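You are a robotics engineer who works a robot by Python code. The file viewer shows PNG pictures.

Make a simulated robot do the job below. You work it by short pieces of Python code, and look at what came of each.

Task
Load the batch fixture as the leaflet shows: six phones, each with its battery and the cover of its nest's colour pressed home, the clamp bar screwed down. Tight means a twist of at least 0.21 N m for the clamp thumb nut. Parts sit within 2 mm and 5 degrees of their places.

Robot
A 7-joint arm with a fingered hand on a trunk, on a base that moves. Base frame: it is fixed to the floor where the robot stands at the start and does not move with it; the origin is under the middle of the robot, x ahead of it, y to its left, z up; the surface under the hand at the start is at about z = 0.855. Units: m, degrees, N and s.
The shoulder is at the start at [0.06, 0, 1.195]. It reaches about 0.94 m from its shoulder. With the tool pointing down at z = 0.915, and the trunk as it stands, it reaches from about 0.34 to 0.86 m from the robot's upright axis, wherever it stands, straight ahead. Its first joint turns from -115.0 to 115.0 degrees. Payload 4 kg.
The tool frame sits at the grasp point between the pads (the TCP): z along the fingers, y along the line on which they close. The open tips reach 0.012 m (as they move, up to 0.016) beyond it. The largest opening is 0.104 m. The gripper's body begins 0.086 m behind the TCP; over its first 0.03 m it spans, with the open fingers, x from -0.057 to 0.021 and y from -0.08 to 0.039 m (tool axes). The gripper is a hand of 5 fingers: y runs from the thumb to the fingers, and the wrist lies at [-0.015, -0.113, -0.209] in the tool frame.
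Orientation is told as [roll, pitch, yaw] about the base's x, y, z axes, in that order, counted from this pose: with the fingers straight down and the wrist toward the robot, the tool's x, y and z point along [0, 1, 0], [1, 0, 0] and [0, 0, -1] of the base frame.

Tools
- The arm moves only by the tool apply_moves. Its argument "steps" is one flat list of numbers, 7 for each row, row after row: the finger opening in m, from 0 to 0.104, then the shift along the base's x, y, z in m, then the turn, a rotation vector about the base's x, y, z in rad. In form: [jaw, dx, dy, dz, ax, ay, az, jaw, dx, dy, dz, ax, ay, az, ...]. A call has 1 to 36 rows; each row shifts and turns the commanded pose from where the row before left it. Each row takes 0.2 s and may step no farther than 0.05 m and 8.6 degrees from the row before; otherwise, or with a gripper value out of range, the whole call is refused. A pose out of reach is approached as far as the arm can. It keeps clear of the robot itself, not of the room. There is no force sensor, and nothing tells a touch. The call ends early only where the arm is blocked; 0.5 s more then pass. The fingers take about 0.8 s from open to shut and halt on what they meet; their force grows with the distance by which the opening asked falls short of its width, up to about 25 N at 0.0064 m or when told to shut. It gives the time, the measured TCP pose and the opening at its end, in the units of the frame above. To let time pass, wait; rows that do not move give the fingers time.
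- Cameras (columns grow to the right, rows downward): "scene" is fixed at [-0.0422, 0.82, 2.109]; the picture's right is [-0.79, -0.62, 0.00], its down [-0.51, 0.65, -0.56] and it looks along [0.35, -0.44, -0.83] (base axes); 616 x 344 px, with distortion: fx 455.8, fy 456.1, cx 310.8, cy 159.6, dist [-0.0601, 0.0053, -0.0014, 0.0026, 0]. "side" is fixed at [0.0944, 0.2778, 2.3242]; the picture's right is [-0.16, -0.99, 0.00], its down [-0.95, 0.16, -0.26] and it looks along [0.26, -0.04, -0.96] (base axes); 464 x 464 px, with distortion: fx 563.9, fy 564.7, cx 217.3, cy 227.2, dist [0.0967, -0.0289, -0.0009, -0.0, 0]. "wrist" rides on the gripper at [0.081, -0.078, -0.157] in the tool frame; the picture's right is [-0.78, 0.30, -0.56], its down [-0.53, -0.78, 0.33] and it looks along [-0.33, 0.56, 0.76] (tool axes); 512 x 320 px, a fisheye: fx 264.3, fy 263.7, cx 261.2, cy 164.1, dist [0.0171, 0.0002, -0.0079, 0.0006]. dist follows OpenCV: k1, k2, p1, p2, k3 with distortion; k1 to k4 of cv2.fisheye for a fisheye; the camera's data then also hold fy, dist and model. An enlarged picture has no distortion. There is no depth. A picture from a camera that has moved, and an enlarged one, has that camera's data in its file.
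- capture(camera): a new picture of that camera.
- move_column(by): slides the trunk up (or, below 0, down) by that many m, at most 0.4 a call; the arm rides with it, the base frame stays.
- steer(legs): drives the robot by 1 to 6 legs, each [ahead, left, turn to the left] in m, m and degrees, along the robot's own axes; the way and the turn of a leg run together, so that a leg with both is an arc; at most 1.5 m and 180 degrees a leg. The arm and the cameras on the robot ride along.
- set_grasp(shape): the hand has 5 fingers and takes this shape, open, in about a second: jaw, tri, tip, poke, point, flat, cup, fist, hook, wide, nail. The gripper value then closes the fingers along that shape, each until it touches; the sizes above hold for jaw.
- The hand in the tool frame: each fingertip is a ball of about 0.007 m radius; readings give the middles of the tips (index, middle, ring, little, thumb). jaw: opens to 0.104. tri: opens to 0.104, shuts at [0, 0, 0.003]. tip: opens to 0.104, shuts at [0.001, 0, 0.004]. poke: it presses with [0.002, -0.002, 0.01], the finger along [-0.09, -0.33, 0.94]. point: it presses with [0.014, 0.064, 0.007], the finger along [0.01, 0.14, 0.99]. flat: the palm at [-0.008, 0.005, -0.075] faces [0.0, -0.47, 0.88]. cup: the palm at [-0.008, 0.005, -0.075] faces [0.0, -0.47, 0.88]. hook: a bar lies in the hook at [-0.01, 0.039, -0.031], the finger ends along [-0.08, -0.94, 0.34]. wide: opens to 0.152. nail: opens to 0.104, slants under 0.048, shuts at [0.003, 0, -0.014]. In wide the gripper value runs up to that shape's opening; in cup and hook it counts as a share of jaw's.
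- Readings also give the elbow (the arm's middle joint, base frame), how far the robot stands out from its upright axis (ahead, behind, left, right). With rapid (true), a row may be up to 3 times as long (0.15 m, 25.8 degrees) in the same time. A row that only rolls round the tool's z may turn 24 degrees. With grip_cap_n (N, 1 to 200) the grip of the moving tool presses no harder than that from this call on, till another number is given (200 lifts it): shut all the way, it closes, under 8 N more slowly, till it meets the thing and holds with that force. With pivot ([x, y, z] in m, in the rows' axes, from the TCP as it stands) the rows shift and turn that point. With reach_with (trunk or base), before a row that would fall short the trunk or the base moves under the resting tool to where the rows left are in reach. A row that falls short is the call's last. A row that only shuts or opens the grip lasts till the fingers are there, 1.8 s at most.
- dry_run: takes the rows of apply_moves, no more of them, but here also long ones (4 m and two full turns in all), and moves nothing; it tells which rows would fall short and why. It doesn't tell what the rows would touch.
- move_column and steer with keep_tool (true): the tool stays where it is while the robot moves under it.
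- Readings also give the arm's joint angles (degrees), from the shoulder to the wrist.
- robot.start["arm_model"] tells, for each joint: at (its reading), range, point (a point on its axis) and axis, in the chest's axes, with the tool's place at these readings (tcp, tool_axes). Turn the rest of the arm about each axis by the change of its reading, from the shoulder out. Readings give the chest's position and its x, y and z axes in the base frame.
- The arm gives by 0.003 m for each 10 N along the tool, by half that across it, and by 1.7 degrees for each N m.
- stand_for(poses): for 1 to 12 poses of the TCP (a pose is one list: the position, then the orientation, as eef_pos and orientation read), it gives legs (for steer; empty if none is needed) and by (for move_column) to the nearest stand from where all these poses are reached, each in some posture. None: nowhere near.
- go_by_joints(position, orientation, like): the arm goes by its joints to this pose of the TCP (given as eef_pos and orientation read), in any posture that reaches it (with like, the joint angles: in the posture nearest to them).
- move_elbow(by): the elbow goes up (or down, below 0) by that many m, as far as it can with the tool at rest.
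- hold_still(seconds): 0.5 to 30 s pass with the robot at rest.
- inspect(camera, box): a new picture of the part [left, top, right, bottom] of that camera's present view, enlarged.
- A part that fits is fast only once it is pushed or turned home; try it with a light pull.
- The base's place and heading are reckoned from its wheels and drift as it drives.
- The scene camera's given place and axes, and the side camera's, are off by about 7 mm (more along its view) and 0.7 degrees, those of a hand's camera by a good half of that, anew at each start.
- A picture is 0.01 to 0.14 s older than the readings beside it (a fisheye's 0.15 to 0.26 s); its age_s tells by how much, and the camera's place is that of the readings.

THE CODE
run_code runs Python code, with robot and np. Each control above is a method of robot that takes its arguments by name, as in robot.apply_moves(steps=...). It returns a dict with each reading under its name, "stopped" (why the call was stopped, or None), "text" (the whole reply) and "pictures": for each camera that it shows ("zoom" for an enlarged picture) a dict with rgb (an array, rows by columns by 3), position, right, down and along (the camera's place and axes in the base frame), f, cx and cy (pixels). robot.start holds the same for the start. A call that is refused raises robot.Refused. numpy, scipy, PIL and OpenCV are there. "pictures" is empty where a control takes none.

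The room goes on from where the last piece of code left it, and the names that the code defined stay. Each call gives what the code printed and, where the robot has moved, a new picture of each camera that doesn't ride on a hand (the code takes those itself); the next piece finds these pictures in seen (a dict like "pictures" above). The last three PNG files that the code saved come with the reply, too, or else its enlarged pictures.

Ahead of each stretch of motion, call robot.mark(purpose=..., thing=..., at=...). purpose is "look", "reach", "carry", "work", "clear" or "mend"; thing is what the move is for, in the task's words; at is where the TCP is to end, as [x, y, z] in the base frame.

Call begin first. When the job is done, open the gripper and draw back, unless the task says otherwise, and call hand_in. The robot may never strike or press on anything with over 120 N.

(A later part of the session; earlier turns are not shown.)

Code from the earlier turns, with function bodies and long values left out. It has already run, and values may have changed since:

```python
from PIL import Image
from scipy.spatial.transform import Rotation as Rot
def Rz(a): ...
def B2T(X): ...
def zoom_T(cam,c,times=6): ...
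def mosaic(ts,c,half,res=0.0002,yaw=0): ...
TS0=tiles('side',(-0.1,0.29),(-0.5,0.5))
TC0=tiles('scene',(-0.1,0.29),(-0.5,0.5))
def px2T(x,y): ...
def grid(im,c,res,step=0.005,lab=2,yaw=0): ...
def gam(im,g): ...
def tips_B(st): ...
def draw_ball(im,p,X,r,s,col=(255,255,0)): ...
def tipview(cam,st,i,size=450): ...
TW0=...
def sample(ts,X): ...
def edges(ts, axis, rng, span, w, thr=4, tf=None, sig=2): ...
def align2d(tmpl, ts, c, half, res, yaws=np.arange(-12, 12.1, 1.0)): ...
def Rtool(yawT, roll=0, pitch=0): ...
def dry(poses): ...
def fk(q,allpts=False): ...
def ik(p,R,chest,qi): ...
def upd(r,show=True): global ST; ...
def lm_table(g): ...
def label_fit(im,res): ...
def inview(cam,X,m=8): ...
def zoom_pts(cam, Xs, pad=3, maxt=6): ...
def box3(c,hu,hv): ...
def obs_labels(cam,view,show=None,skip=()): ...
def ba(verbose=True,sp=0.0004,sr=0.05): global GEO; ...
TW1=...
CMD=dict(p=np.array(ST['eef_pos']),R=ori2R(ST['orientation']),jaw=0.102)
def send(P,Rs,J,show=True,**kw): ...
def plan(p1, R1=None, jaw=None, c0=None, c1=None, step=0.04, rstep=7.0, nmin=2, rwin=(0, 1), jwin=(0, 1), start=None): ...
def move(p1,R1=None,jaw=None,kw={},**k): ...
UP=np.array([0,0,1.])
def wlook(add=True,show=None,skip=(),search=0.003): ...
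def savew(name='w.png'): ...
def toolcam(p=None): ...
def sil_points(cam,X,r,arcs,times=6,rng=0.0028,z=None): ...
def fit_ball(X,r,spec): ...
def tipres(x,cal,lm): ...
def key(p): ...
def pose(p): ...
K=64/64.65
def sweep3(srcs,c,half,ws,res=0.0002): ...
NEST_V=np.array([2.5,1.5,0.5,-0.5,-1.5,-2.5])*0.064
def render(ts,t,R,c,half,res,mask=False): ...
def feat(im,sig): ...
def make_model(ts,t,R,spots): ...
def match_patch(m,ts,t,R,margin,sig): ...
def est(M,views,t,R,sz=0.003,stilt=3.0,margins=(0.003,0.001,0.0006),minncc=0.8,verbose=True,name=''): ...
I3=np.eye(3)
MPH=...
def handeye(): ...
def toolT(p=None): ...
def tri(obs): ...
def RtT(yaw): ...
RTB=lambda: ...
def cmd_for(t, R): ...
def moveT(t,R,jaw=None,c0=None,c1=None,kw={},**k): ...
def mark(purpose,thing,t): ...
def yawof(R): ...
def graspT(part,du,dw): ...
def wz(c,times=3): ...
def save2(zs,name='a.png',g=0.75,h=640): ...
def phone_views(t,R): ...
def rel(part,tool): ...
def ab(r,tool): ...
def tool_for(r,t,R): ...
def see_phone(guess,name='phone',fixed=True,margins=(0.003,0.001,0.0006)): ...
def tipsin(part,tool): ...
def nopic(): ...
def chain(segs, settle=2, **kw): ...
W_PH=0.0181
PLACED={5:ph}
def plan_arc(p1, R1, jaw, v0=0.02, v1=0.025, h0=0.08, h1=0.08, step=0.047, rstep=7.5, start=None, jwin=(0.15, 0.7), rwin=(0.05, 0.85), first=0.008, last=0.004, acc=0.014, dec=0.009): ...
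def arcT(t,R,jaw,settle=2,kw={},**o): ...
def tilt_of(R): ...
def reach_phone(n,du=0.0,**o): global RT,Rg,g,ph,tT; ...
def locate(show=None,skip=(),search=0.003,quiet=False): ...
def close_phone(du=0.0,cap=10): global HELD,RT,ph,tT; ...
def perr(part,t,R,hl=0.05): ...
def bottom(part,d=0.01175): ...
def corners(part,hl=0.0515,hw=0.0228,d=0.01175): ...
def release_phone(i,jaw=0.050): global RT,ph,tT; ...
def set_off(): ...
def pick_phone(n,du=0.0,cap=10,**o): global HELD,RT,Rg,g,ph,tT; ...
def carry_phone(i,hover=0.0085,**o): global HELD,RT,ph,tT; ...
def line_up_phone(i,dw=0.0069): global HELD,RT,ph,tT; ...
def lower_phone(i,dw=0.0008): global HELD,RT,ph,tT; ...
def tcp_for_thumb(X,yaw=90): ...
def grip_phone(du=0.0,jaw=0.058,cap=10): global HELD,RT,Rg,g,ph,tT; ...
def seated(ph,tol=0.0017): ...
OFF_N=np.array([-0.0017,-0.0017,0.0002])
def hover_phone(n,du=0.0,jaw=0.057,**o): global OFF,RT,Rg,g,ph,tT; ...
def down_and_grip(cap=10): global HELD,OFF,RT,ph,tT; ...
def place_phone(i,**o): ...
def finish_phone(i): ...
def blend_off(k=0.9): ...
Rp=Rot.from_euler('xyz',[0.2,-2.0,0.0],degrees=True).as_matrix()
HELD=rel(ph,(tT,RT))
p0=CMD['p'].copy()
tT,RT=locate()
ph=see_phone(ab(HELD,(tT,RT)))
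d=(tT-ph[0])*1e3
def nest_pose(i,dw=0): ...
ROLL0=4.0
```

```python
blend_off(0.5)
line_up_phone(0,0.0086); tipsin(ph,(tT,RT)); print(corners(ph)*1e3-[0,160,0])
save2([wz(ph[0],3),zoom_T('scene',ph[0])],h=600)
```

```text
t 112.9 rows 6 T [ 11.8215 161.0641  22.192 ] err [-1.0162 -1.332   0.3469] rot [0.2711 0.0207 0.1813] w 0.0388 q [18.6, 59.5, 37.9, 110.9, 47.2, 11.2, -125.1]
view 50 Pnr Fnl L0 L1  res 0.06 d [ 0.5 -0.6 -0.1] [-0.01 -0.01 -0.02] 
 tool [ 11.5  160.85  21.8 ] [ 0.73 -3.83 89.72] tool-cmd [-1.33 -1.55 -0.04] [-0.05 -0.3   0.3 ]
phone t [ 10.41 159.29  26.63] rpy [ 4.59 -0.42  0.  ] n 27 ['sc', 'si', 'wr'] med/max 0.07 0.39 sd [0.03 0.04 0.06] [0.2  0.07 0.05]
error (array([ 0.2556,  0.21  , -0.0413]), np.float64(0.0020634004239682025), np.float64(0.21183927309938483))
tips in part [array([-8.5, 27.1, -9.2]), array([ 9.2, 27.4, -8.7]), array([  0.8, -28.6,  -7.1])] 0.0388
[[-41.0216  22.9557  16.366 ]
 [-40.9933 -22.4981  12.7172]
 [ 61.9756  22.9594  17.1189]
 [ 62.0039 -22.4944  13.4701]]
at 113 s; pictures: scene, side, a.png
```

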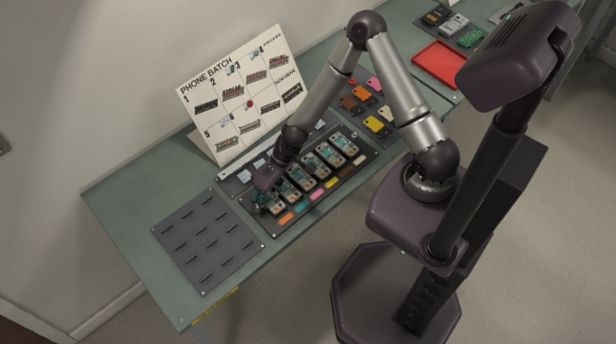

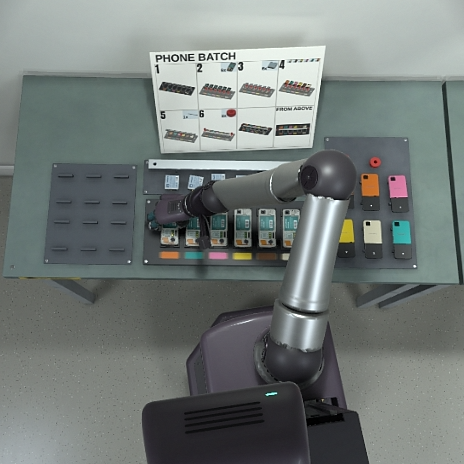

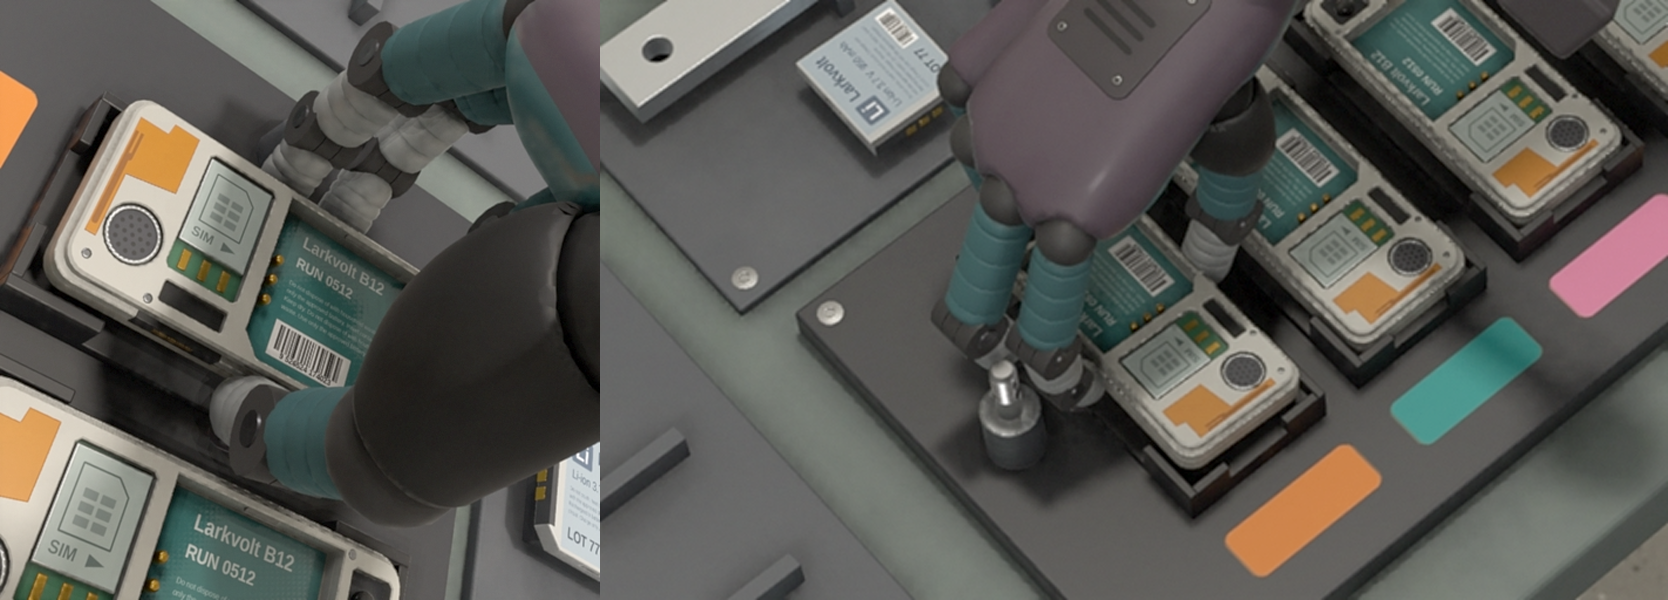

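```python
p0=CMD['p']+RTB()@np.array([-0.0002,-0.0003,0])
send([p0-UP*d for d in (0.0003,0.0013,0.0028,0.0043,0.0055,0.0055,0.0055,0.0055)],[CMD['R']]*8,[0.0]*8)
tT,RT=locate(); ph=see_phone(ab(HELD,(tT,RT))); tipsin(ph,(tT,RT)); C=corners(ph)*1e3-[0,160,0]; print(C)
if C[:,2].max()<12.3 and np.abs(C[:,1]).max()<23.5: release_phone(0,0.049)
save2([wz(ph[0],3),zoom_T('scene',ph[0])],h=600)
```

```text
t 114.6 rows 8 T [ 10.6075 160.4508  18.492 ] err [-2.0302 -1.6453  2.1469] rot [0.5712 0.0176 0.0814] w 0.0393 q [19.1, 60.7, 38.4, 110.8, 46.9, 10.5, -125.8]
view 51 Pnr Fnl L0  res 0.07 d [0.4 0.5 0.4] [ 0.   -0.    0.01] 
 tool [ 11.36 160.69  16.87] [ 0.77 -4.01 89.65] tool-cmd [-1.28 -1.41  0.53] [-0.01 -0.48  0.23]
phone t [ 10.34 159.27  22.07] rpy [ 4.25 -0.78 -0.45] n 27 ['sc', 'si', 'wr'] med/max 0.1 0.53 sd [0.03 0.04 0.07] [0.23 0.07 0.06]
tips in part [array([-7.3, 26.8, -9.1]), array([ 8.9, 27.3, -8.9]), array([  0.9, -28.7,  -7.8])] 0.0393
[[-40.829   23.2809  11.3434]
 [-41.1386 -22.193    7.9682]
 [ 62.1584  22.4758  12.7416]
 [ 61.8487 -22.998    9.3664]]
at 115 s; pictures: scene, side, a.png
```

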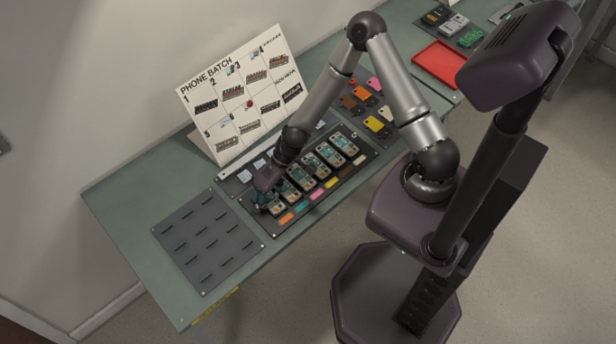

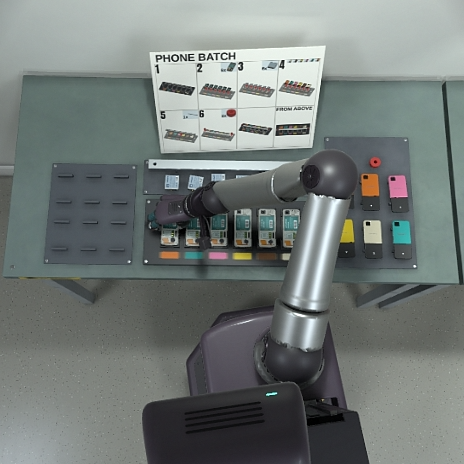

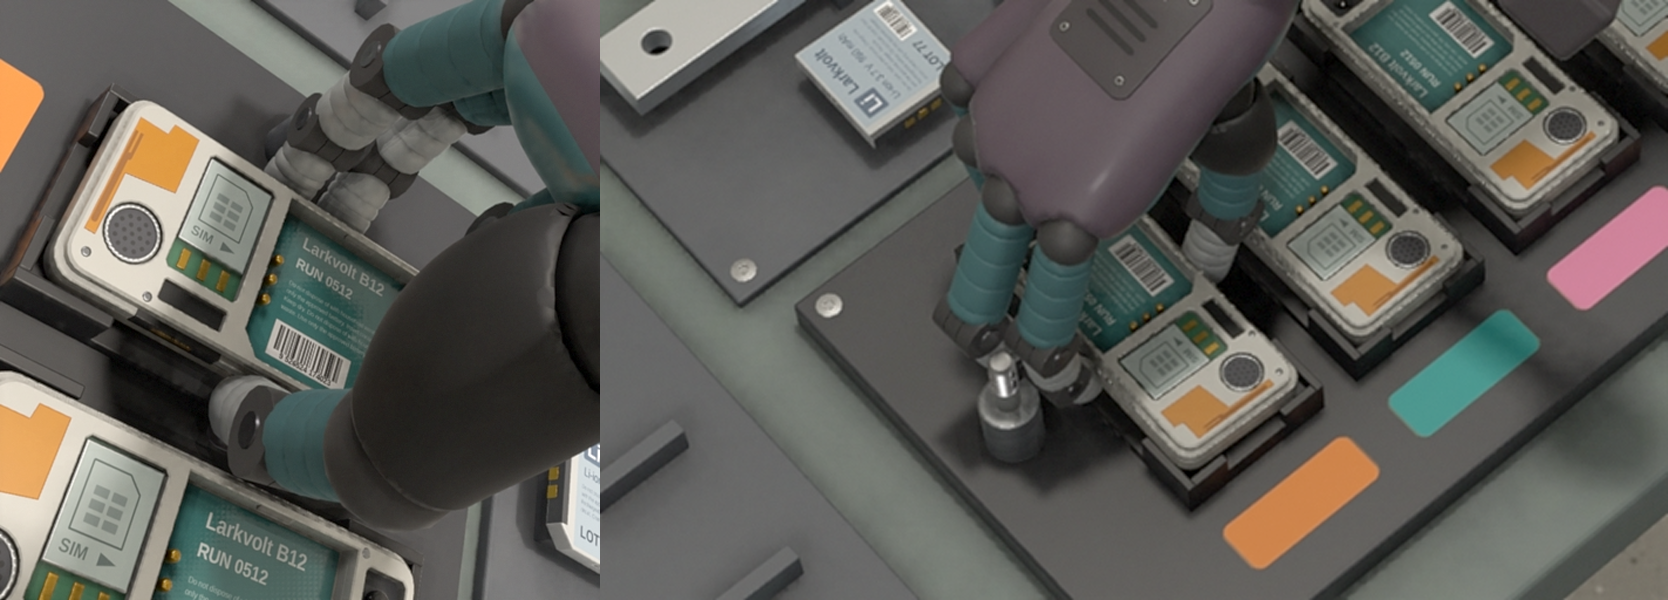

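```python
release_phone(0,0.049)
save2([wz(ph[0],3),zoom_T('scene',ph[0])],h=500)
```

```text
t 116.4 rows 3 T [ 12.7162 159.391   16.892 ] err [ 0.0785 -2.7052  0.5469] rot [ 0.3701 -0.0806 -0.0252] w 0.0481 q [19.1, 60.7, 38.3, 110.8, 47.0, 10.4, -125.7]
view 52 Pnr Fnl L0  res 0.11 d [1.  0.4 0.2] [-0.   -0.01  0.05] 
 tool [ 11.6  160.03  16.92] [ 0.66 -3.89 89.44] tool-cmd [-1.03 -2.07  0.58] [-0.12 -0.36  0.02]
released t [ 10.08 159.44  18.15] rpy [0.19 0.21 0.13] n 29 ['sc', 'si', 'wr'] med/max 0.09 0.33 sd [0.03 0.04 0.06] [0.17 0.07 0.05]
at 116 s; pictures: scene, side, a.png
```

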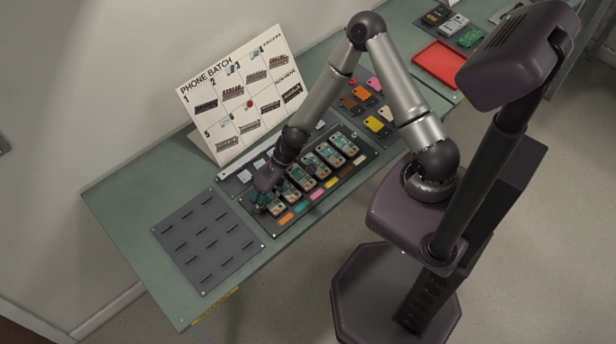

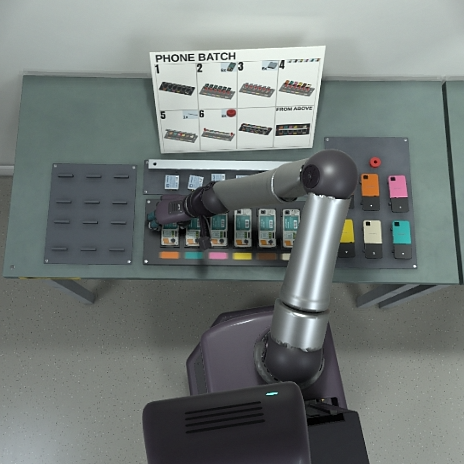

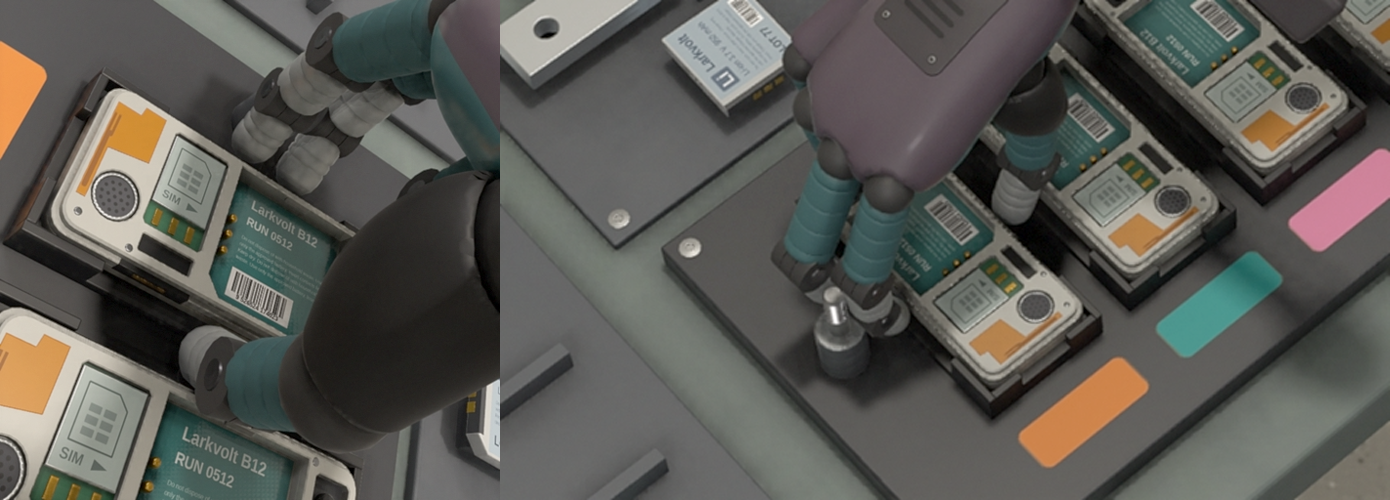

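```python
print({i:(np.round(p[0]*1e3,2),round(yawof(p[1]),2)) for i,p in PLACED.items()})
res=0.0002
c6=np.array([0.1376,-0.160,0.0091])
print(sweep3([TW0,TS0,TC0,TW1],c6,0.013,np.arange(0.005,0.013,0.0004)))
for n,t in (('wrist',TW0),('wrist1',TW1),('side',TS0),('scene',TC0)):
    print(n,B2T(pose(t[0])[0])*1e3)
    print(' v',[e for e in edges(t,1,(-186,-134),(125,135),9.2,thr=10) if abs(e[0]+160)>16.5])
    print(' u',[e for e in edges(t,0,(108,162),(-166,-150),9.2,thr=10) if e[0]<120 or e[0]>153])
c=np.array([0.135,-0.16,0.0092])
Image.fromarray(np.hstack([grid(gam(mosaic(t,c,(0.032,0.028),0.0001),0.6),c,0.0001) for t in (TW0,TW1,TC0)])).save('a.png')
```

```text
{5: (array([   9.89, -160.39,   18.09]), np.float64(-0.39)), 4: (array([  9.91, -96.48,  18.3 ]), np.float64(0.15)), 3: (array([  9.75, -32.6 ,  18.19]), np.float64(0.08)), 2: (array([10.19, 31.31, 18.24]), np.float64(0.17)), 1: (array([ 9.66, 95.77, 18.4 ]), np.float64(0.61)), 0: (array([ 10.08, 159.44,  18.15]), np.float64(0.13))}
[(np.float64(8.51), np.float32(0.93)), (np.float64(8.99), np.float32(0.96)), (np.float64(8.54), np.float32(1.0))]
wrist [  -7.2482 -262.929   478.1191]
 v [(-183.7, -25), (-179.65, 93), (-178.65, 124), (-177.6, -27), (-142.7, 31), (-141.8, -175)]
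 u [(112.45, -27), (115.3, 24), (115.9, -22), (116.5, 74), (118.55, 159), (156.45, 12), (157.3, -154)]
wrist1 [  20.8408 -128.2728  478.1746]
 v [(-179.2, -22), (-178.45, 183), (-177.45, -29), (-142.5, 28), (-141.45, -151)]
 u [(113.4, -28), (115.5, 32), (116.05, -17), (116.55, 71), (118.6, 171), (156.55, 15), (157.35, -167)]
side [-364.4056   32.5315 1461.1052]
 v [(-179.25, -19), (-178.35, 198), (-177.45, -53), (-142.3, 33), (-140.9, -116), (-139.95, 11)]
 u [(110.95, -31), (115.1, 28), (115.7, -21), (116.55, 86), (117.95, -41), (118.55, 217), (119.4, -29), (154.05, 14), (156.4, 48), (157.35, -226), (157.95, 42)]
scene [-583.3027  532.8802 1239.5516]
 v [(-178.25, 95), (-177.0, -14), (-142.65, 16), (-141.35, -79), (-138.55, -59), (-137.2, 10), (-134.25, 11)]
 u [(114.3, 12), (115.35, -19), (116.4, 35), (118.55, 104), (157.4, -101)]
at 116 s; pictures: a.png
```

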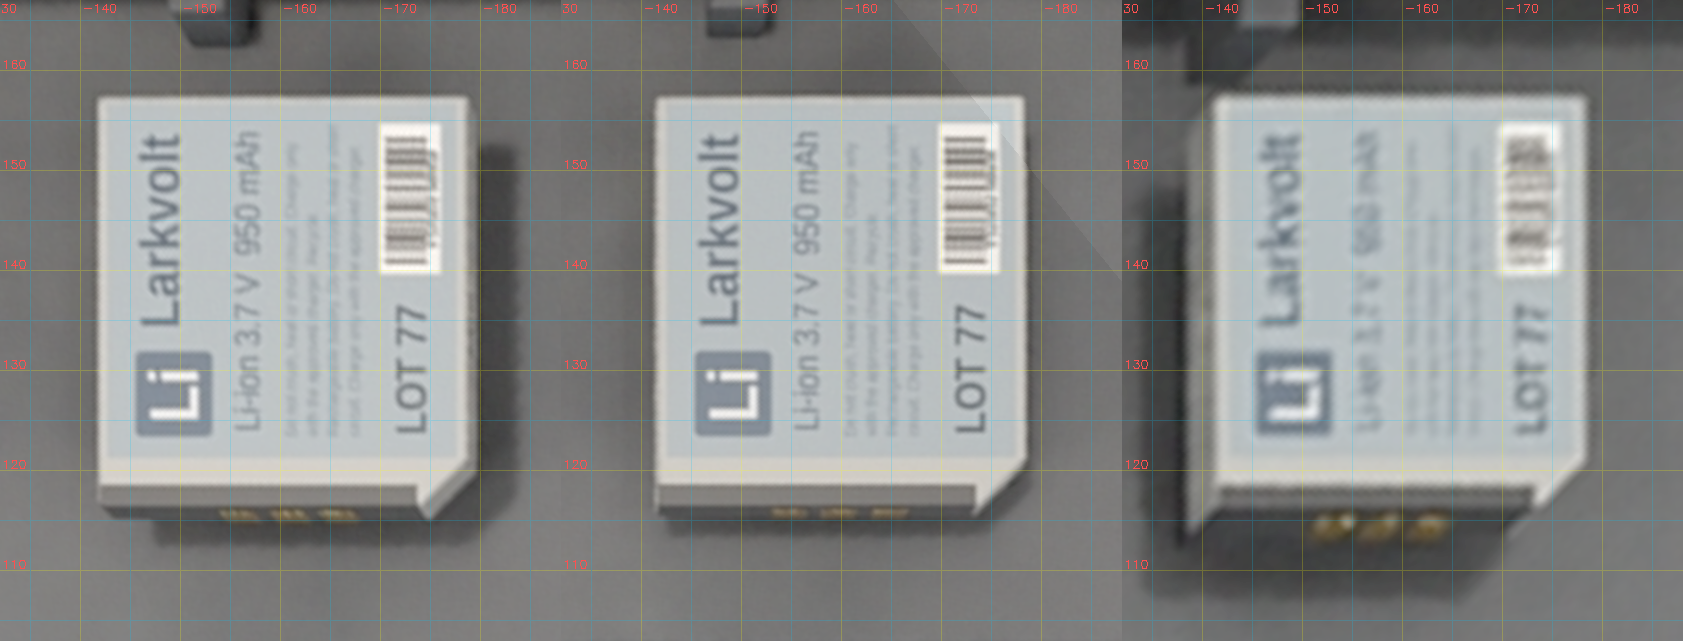

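```python
BSPOT=[(-9,10.5,0,6,6),(2,11.5,0,5,4.5),(12,11.5,0,6,4.5),(-7,2,0,7,4),(9,2,0,8,4),(-7,-11.5,0,8,4),(5.5,-12.5,0,4.5,4.5),(14.5,-12.5,0,4.5,4.5)]
MB0=make_model(TW1,np.array([0.1368,-0.15995,0.0087]),I3,BSPOT)
tb0=mosaic(TS0,(0.1368,-0.15995,0.0087),(0.021,0.019),0.0003)
BAT={}
for i,(x,y) in enumerate([(563,261),(672,264),(775,250),(887,257),(995,257),(1103,257)]):
    c,yw,s=align2d(tb0,TS0,np.r_[px2T(x,y)*K,0.0087],(0.021,0.019),0.0003,yaws=np.arange(-12,12.1,2))
    BAT[i]=est(MB0,[TS0,TC0],c,Rz(yw),sz=0.0005,stilt=0.3,name=f'bat{i}',minncc=0.7)
OFF=OFF_N; set_off()
t,R=BAT[0]; y=yawof(R); g=np.r_[t[:2],0.0087]+[0,0,0.0022]; Rg=RtT(90+y)
mark('reach','battery',g)
arcT(g+[0,0,0.018],Rg,0.047,settle=4,v0=0.04,v1=0.012,h0=0.03,h1=0.045,jwin=(0.3,0.7),rwin=(0.15,0.8))
tT,RT=locate()
TB=[zoom_T('wrist',t+[du,dv,0],6) for du in (-0.01,0.01) for dv in (-0.008,0.008)]
b=est(MB0,[TB],t,R,name='bat0 wrist',minncc=0.7)
save2([wz(t,4),zoom_T('scene',t)],h=600)
```

```text
bat0 t [134.09 160.23   8.85] rpy [ 0.03 -0.01 -1.2 ] n 16 ['sc', 'si'] med/max 0.08 0.18 sd [0.08 0.04 0.16] [0.26 0.25 0.18]
bat1 t [133.2   96.23   8.87] rpy [ 0.02 -0.02 -8.71] n 16 ['sc', 'si'] med/max 0.08 0.14 sd [0.08 0.05 0.15] [0.26 0.25 0.17]
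bat2 t [140.74  34.39   8.85] rpy [ 0.02  0.06 -0.01] n 15 ['sc', 'si'] med/max 0.08 0.19 sd [0.09 0.05 0.16] [0.26 0.25 0.19]
bat3 t [136.8  -31.88   9.27] rpy [ 0.1  -0.03 -0.09] n 16 ['sc', 'si'] med/max 0.06 0.34 sd [0.08 0.05 0.15] [0.26 0.25 0.18]
bat4 t [136.79 -95.89   9.16] rpy [ 0.05  0.04 -0.06] n 15 ['sc', 'si'] med/max 0.07 0.1 sd [0.08 0.06 0.15] [0.25 0.24 0.18]
bat5 t [ 136.63 -159.86    9.26] rpy [ 0.06 -0.01  0.01] n 16 ['sc', 'si'] med/max 0.03 0.25 sd [0.08 0.06 0.14] [0.24 0.24 0.17]
t 119.1 rows 13 T [135.8009 159.8355  29.192 ] err [ 0.0109 -2.0941  0.492 ] rot [-0.0014  0.0074 -0.1767] w 0.0475 q [4.8, 58.9, 20.0, 87.5, 38.9, 30.2, -107.8]
view 53 Pnr Bnl Ffl Fnl L0  res 0.07 d [1.3 0.3 0.2] [ 0.01 -0.   -0.01] 
 tool [135.38 159.72  28.55] [ 0.07  0.13 88.7 ] tool-cmd [-0.41 -2.21 -0.15] [0.08 0.13 0.03]
bat0 wrist t [134.05 160.39   9.07] rpy [-0.22 -0.04 -1.28] n 8 ['wr'] med/max 0.02 0.04 sd [0.22 0.2  0.45] [0.33 0.33 0.17]
at 119 s; pictures: scene, side, a.png
```

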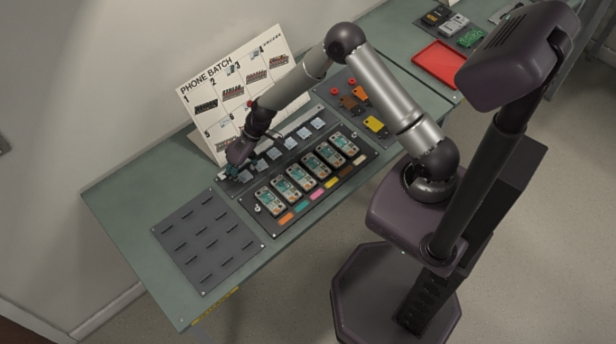

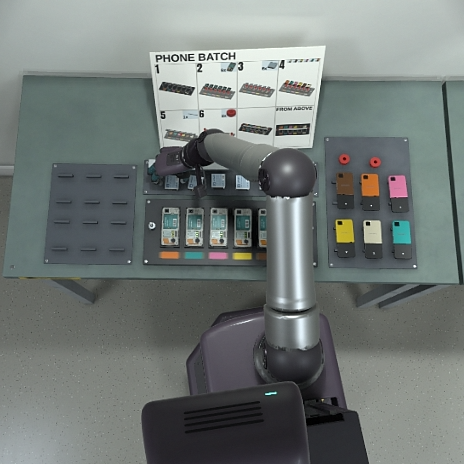

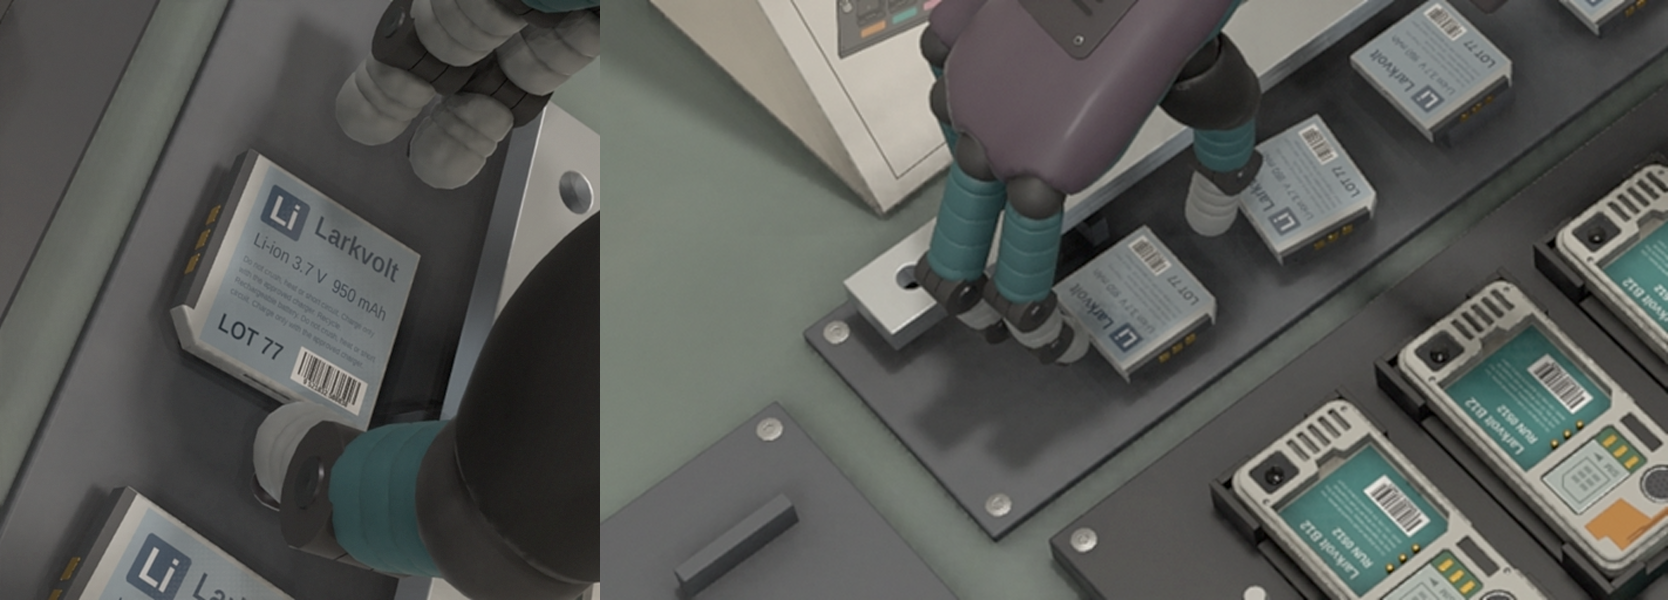

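```python
b=est(MB0,[TB,TS0,TC0],t,R,name='bat0 all',minncc=0.7,stilt=0.05)
Rb0=Rz(yawof(b[1])); tb=b[0].copy(); tb[2]=0.0089
print(sweep3([TB,TS0,TC0],tb,0.013,np.arange(0.006,0.012,0.0003)))
b=est(MB0,[TB],tb,Rb0,name='bat0 wrist, height fixed',minncc=0.7,stilt=0.01,sz=0.00001); tb=b[0]; Rb0=Rz(yawof(b[1]))
for sp in ((-14,-8),(8,14)):
    print('v',sp,[e for e in edges(TB,1,(-24,24),sp,0,thr=7,tf=(tb,Rb0)) if abs(e[0])>17])
for sp in ((8,15),(-12,-5)):
    print('u',sp,[e for e in edges(TB,0,(-27,25),sp,0,thr=7,tf=(tb,Rb0)) if abs(e[0])>17.9])
print(B2T(pose(TB[0])[0])*1e3-tb*1e3)
Image.fromarray(grid(gam(render(TB,tb,Rb0,np.zeros(3),(0.027,0.025),0.00006),0.6),(0,0),0.00006)).save('a.png')
```

```text
bat0 all t [133.97 160.3    9.2 ] rpy [ 0.02 -0.01 -1.19] n 24 ['sc', 'si', 'wr'] med/max 0.08 0.22 sd [0.04 0.03 0.07] [0.05 0.05 0.09]
[(np.float64(9.28), np.float32(0.93)), (np.float64(9.21), np.float32(0.93))]
bat0 wrist, height fixed t [134.13 160.45   8.9 ] rpy [-0.   -0.   -1.19] n 8 ['wr'] med/max 0.02 0.05 sd [0.02 0.03 0.01] [0.01 0.01 0.1 ]
v (-14, -8) [(-22.0, -20), (-20.8, -15), (-20.35, 119), (-18.7, 62), (-17.55, -29), (17.45, 30), (18.2, -173), (18.65, 11)]
v (8, 14) [(-19.2, 34), (-17.95, 8), (-17.25, -25), (17.4, 12), (18.2, -145), (18.65, 9)]
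u (8, 15) [(-25.4, -22), (-23.85, -15), (-22.75, -14), (-22.0, -24), (-20.3, 76), (-19.9, -9), (-18.55, -8), (-18.1, 270), (20.1, 9), (20.65, -159)]
u (-12, -5) [(-25.4, -35), (-23.85, -8), (-22.8, -9), (-22.15, 35), (-21.05, -26), (-20.15, 54), (-18.45, -7), (-18.05, 239), (18.05, -45), (20.1, 15), (20.65, -225), (21.2, 11), (22.7, 11)]
[-85.2127 -79.4763 178.3407]
at 119 s; pictures: a.png
```

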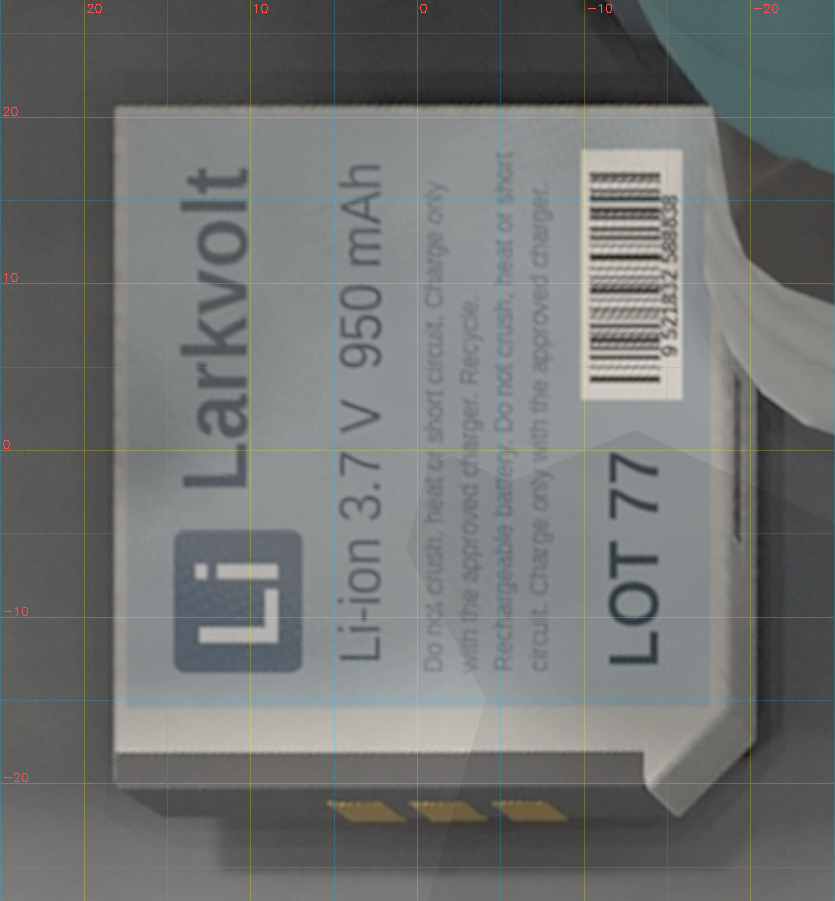

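```python
tbc=tb+Rb0@np.array([0.00006,-0.00023,0.0003])
BSPOT=[(-9,10.6,0,5,4.8),(0.5,12,0,3.5,3),(7,12,0,3.5,3),(14,12,0,3.5,3),(-9.5,3.5,0,4,2.5),(-1,3.5,0,4,2.5),(7,3.5,0,4,2.5),(14.5,3.5,0,3.5,2.5),(-9,-4,0,4.5,4),(2,-4,0,4.5,4),(13,-4,0,4.5,4),
       (-10,-12.8,0,3.5,2.8),(-3,-12.8,0,3.5,2.8),(5.5,-12.3,0,3.5,3.8),(15,-12,0,3.8,3.5)]
MB=make_model(TB,tbc,Rb0,BSPOT)
def bat_views(t): return [zoom_T('wrist',t+[du,0,0],6) for du in (-0.008,0.008)]
def see_bat(guess,name='battery',fixed=True,margins=(0.003,0.001,0.0005),**k):
    v=[bat_views(guess[0])]
    if fixed: v+=[[zoom_T('scene',guess[0])],[zoom_T('side',guess[0])]]
    return est(MB,v,*guess,name=name,margins=margins,stilt=8,minncc=0.72,**k)
for i in BAT: BAT[i]=est(MB,[TS0,TC0],BAT[i][0],BAT[i][1],sz=0.0005,stilt=0.3,name=f'bat{i}',minncc=0.7,margins=(0.001,0.0005))
bt=see_bat((tbc,Rb0),fixed=False)
def grip_bat(cap=5,dz=0.0018):
    global g,Rg,bt,tT,RT,HELD
    y=yawof(bt[1]); g=bt[0]+Rz(y)@np.array([0,0.0003,dz]); Rg=RtT(90+y); blend_off(0.5)
    p,Rb=cmd_for(g,Rg); jaw=CMD['jaw']
    P,Rs,J=plan(p,Rb,0.044,step=0.008)
    send(P+[p]*3,Rs+[Rb]*3,J+[0.044,0.044,0.0],grip_cap_n=cap)
    tT,RT=locate(); bt=see_bat(bt,fixed=False); HELD=rel(bt,(tT,RT)); tipsin(bt,(tT,RT)); print('held',HELD[0]*1e3)
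grip_bat()
save2([wz(bt[0],4),zoom_T('scene',bt[0])],h=600)
```

```text
bat0 t [134.26 160.13   8.9 ] rpy [ 0.1  -0.03 -1.23] n 27 ['sc', 'si'] med/max 0.07 0.19 sd [0.07 0.03 0.12] [0.25 0.23 0.15]
bat1 t [133.37  96.11   8.92] rpy [ 0.07 -0.07 -8.7 ] n 28 ['sc', 'si'] med/max 0.08 0.15 sd [0.06 0.04 0.12] [0.25 0.23 0.15]
bat2 t [140.93  34.29   8.89] rpy [0.1  0.05 0.05] n 28 ['sc', 'si'] med/max 0.08 0.22 sd [0.07 0.04 0.12] [0.25 0.23 0.15]
bat3 t [136.97 -31.97   9.34] rpy [ 0.22 -0.14  0.03] n 29 ['sc', 'si'] med/max 0.07 0.31 sd [0.06 0.04 0.11] [0.25 0.23 0.15]
bat4 t [137.   -95.98   9.18] rpy [0.13 0.03 0.02] n 28 ['sc', 'si'] med/max 0.07 0.31 sd [0.06 0.05 0.11] [0.24 0.22 0.15]
bat5 t [ 136.82 -159.95    9.29] rpy [ 0.14 -0.02  0.04] n 29 ['sc', 'si'] med/max 0.05 0.3 sd [0.06 0.05 0.11] [0.23 0.21 0.14]
battery t [134.24 160.34   8.98] rpy [ 0.03  0.   -1.17] n 15 ['wr'] med/max 0.02 0.05 sd [0.19 0.17 0.4 ] [0.25 0.26 0.11]
t 121.1 rows 6 T [134.3679 160.5036  11.292 ] err [-0.6134 -2.0877  0.5031] rot [-0.1269  0.0784 -0.2532] w 0.0341 q [5.1, 61.4, 20.7, 86.9, 38.9, 28.6, -109.2]
view 54 Bnl Ffl Fnl  res 0.09 d [-1.9  0.2  1. ] [ 0.01  0.07 -0.06] 
 tool [133.5  160.58  11.12] [-0.11  0.07 88.65] tool-cmd [-1.48 -2.01  0.33] [-0.04  0.2  -0.1 ]
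battery t [134.15 160.56   9.33] rpy [ 0.15 -0.77 -1.64] n 11 ['wr'] med/max 0.02 0.06 sd [0.25 0.22 0.45] [0.28 0.27 0.12]
tips in part [array([-9.4, 24.5, -2.2]), array([ 7.5, 24.3, -2.7]), array([ -0.4, -25.6,  -0.9])] 0.0341
held [-0.649  -0.0047  1.7909]
at 121 s; pictures: scene, side, a.png
```

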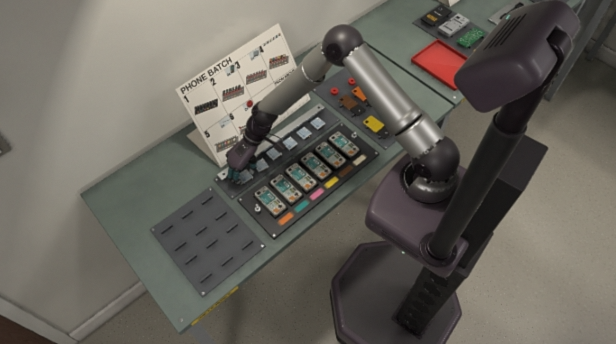

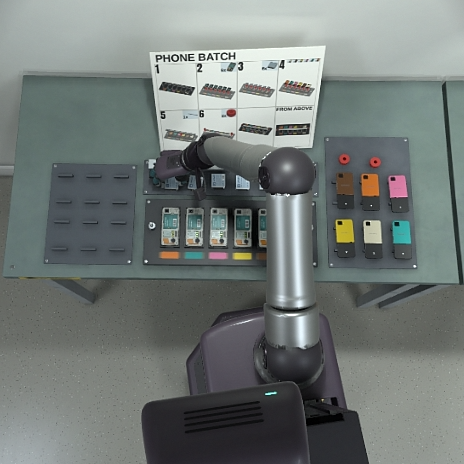

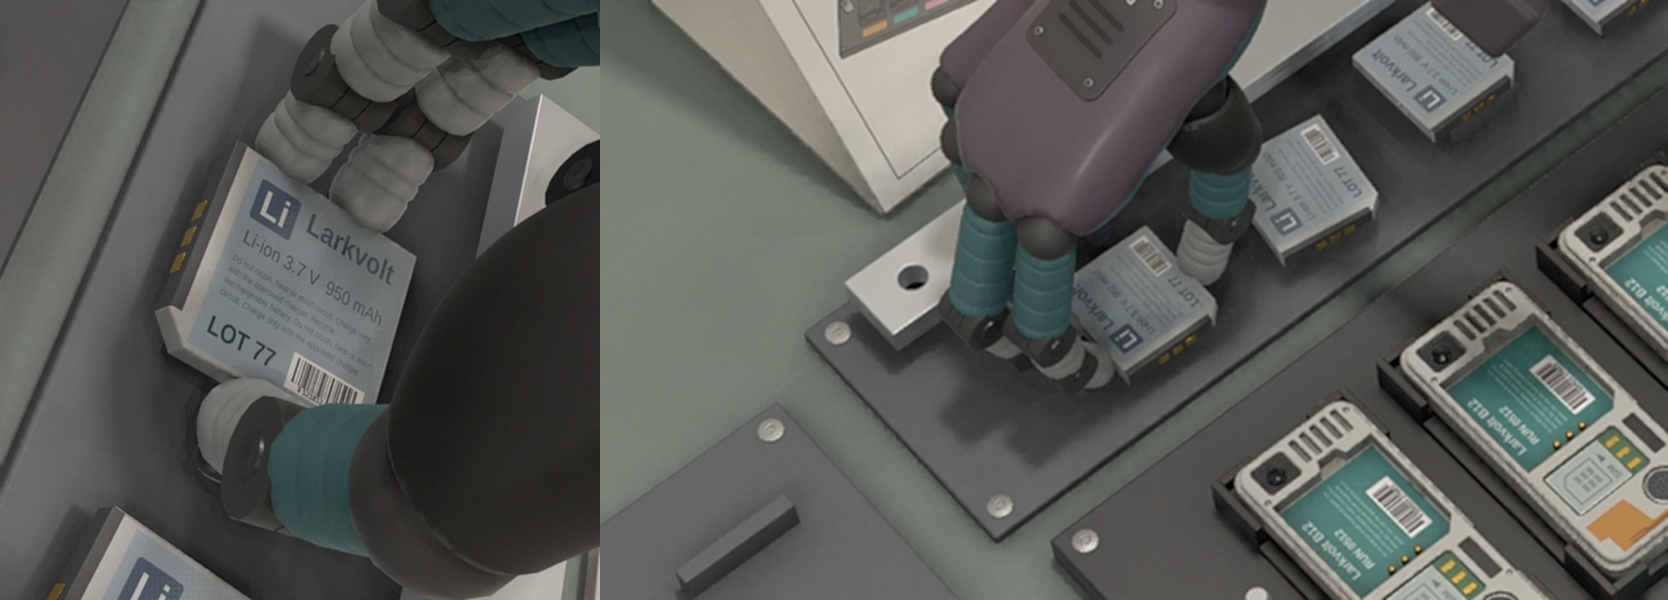

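```python
def remeasure(i,M=None):
    p=PLACED[i]; a=est(M or MPH,[[zoom_T('scene',p[0])],[zoom_T('side',p[0])]],np.r_[p[0][:2],0.0182],Rz(yawof(p[1])),sz=0.0003,stilt=0.1,margins=(0.0015,0.0006),name=f'phone{i}')
    if a: PLACED[i]=a
for i in range(6): remeasure(i)
BAY=np.array([0.0126,0,0]); W_RIM=0.0182
def bay_pose(i,top,dv=0.0):
    t,R=PLACED[i]; Ry=Rz(yawof(R)); c=t+Ry@(BAY+[0,dv,0]); return np.r_[c[:2],W_RIM+top],Ry
def bat_err(i):
    t,R=bay_pose(i,0); bc=bt[0]+bt[1]@[0,0,-0.0052]; e=(bc-t)@R*1e3; y=yawof(R.T@bt[1])
    print('battery bottom in bay',e.round(2),'yaw',round(y,2),'tilt',tilt_of(bt[1])[:2]); return e,y
MPHN=MPH[:9]
def see_both(i,guess):
    global bt,HELD,tT,RT
    tT,RT=locate()
    bt=see_bat(guess if guess is not None else ab(HELD,(tT,RT))); HELD=rel(bt,(tT,RT)); tipsin(bt,(tT,RT))
    p=PLACED[i]; est(MPHN,[[wz(p[0]+[-0.03,0,0],4)]],*p,margins=(0.0015,0.0006),name='phone by wrist',stilt=0.1,sz=0.001)
    return bat_err(i)
set_off(); t1,R1=tool_for(HELD,*bay_pose(0,0.0125))
mark('carry','battery to the phone in the orange nest',t1)
arcT(t1,R1,0.0,settle=4,v0=0.025,v1=0.01,h0=0.035,h1=0.03,first=0.005,acc=0.007,dec=0.007)
see_both(0,None)
save2([wz(bt[0],4),zoom_T('scene',bt[0])],h=600)
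```

```text
phone0 t [ 10.25 159.45  18.13] rpy [0.04 0.12 0.11] n 28 ['sc', 'si'] med/max 0.06 0.23 sd [0.05 0.03 0.12] [0.1  0.1  0.07]
phone1 t [ 9.68 95.27 18.13] rpy [0.05 0.06 0.07] n 26 ['sc', 'si'] med/max 0.08 0.34 sd [0.06 0.04 0.13] [0.1  0.08 0.08]
phone2 t [10.21 31.38 18.39] rpy [0.05 0.15 0.12] n 27 ['sc', 'si'] med/max 0.08 0.4 sd [0.06 0.04 0.13] [0.11 0.11 0.08]
phone3 t [  9.65 -32.61  18.57] rpy [0.05 0.15 0.11] n 28 ['sc', 'si'] med/max 0.13 0.41 sd [0.06 0.05 0.13] [0.1  0.12 0.08]
phone4 t [  9.96 -96.7   18.1 ] rpy [0.04 0.06 0.13] n 20 ['sc', 'si'] med/max 0.07 0.53 sd [0.06 0.06 0.13] [0.1  0.09 0.09]
phone5 t [   9.85 -160.72   18.16] rpy [0.05 0.06 0.16] n 14 ['sc'] med/max 0.09 0.36 sd [0.15 0.17 0.3 ] [0.1  0.09 0.12]
t 124.1 rows 14 T [ 22.35   159.4145  33.292 ] err [-1.5744 -1.7656  0.9938] rot [-0.0814 -0.1537 -0.1862] w 0.0329 q [10.5, 53.7, 30.4, 108.8, 46.3, 15.7, -118.0]
view 55 Pnr Ffl Fnl L0  res 0.12 d [ 1.2 -1.4  0.7] [-0.01  0.02 -0.05] 
 tool [ 22.04 159.78  32.1 ] [ 0.65  0.26 90.21] tool-cmd [-1.89 -1.4  -0.19] [-0.    0.05 -0.07]
battery t [ 23.24 159.45  30.51] rpy [-0.68  0.86  0.39] n 32 ['sc', 'si', 'wr'] med/max 0.05 0.17 sd [0.03 0.03 0.06] [0.2  0.18 0.1 ]
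tips in part [array([-9.3, 24.4, -2. ]), array([ 8.4, 22.7, -1.6]), array([ -0.7, -24. ,  -1.2])] 0.0329
phone by wrist t [ 10.19 159.54  18.  ] rpy [0.05 0.11 0.14] n 7 ['wr'] med/max 0.03 0.06 sd [0.08 0.21 0.39] [0.1  0.1  0.13]
battery bottom in bay [ 0.31 -0.09  7.12] yaw 0.27 tilt [-0.68  0.86]
at 124 s; pictures: scene, side, a.png
```

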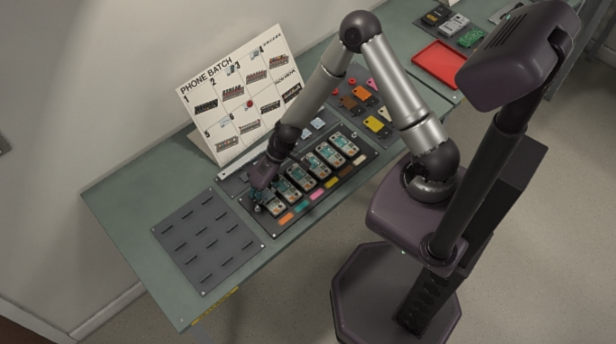

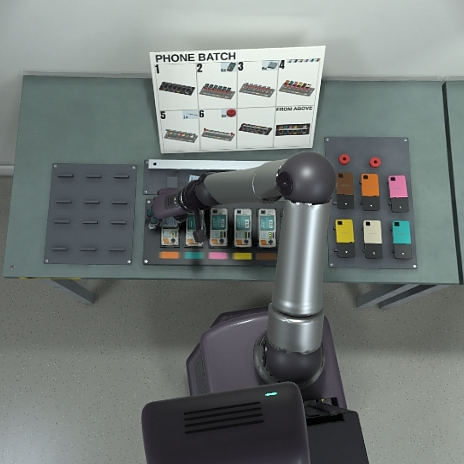

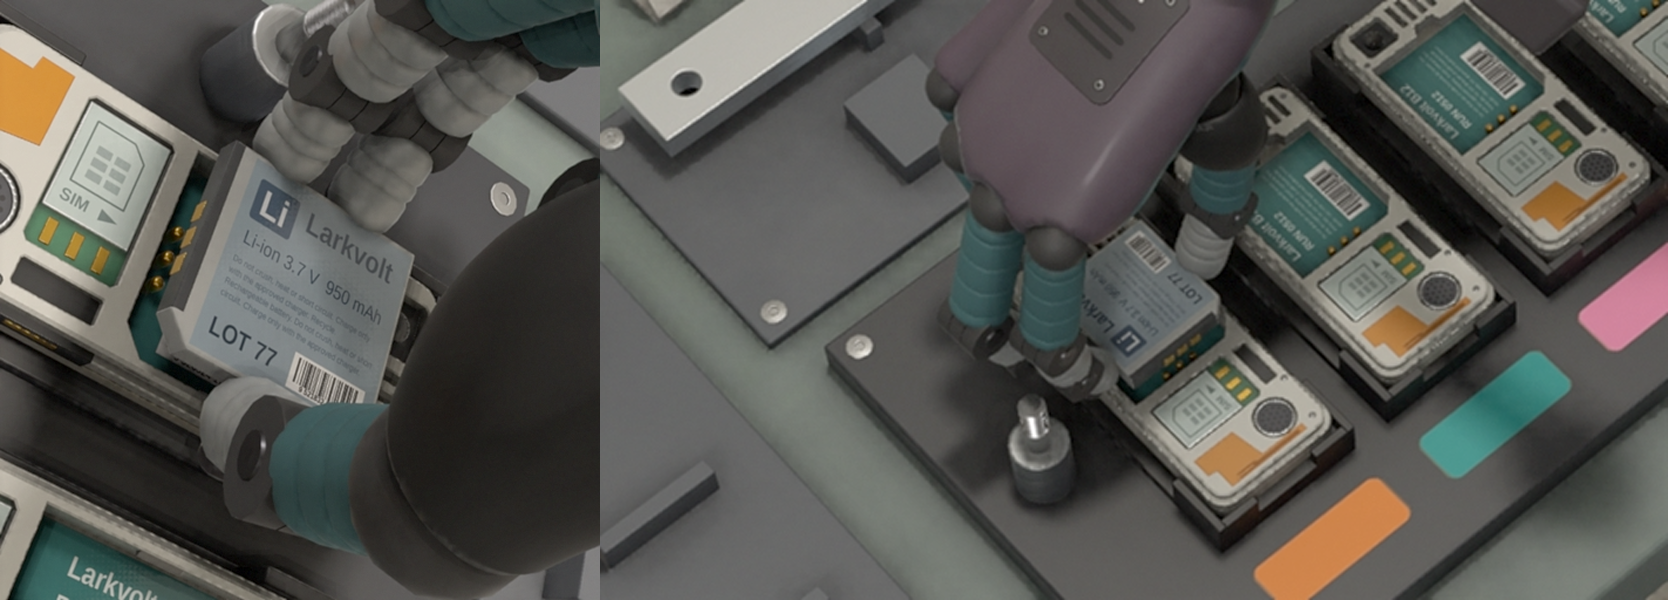

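```python
def bat_down(i,top=0.0082,dv=0.0002):
    chain([(*tool_for(HELD,*bay_pose(i,top,dv)),0.0,dict(nmin=3))],settle=4)
    return see_both(i,None)
blend_off(0.3); bat_down(0)
save2([wz(bt[0],4),zoom_T('scene',bt[0])],h=600)
```

```text
t 125.6 rows 7 T [ 22.0349 160.0708  27.992 ] err [-1.4547 -1.4121 -0.0828] rot [0.0391 0.203  0.1507] w 0.033 q [12.6, 55.3, 32.5, 109.2, 46.4, 13.9, -120.3]
view 56 Pnr Ffl Fnl L0  res 0.13 d [-0.6 -0.9  0.2] [-0.    0.03  0.02] 
 tool [ 21.9  159.98  28.01] [-0.12 -0.53 90.17] tool-cmd [-1.59 -1.5  -0.06] [ 0.08 -0.07  0.22]
battery t [ 22.99 159.52  26.32] rpy [ 0.41 -0.17 -0.19] n 30 ['sc', 'si', 'wr'] med/max 0.07 0.19 sd [0.04 0.03 0.06] [0.21 0.2  0.11]
tips in part [array([-9.4, 24.4, -1.9]), array([ 8.3, 22.9, -1.7]), array([ -1. , -24.4,  -2. ])] 0.033
phone by wrist t [ 10.07 159.5   17.99] rpy [0.05 0.11 0.06] n 7 ['wr'] med/max 0.03 0.06 sd [0.08 0.21 0.38] [0.1  0.1  0.13]
battery bottom in bay [0.15 0.08 2.92] yaw -0.31 tilt [ 0.41 -0.17]
at 126 s; pictures: scene, side, a.png
```

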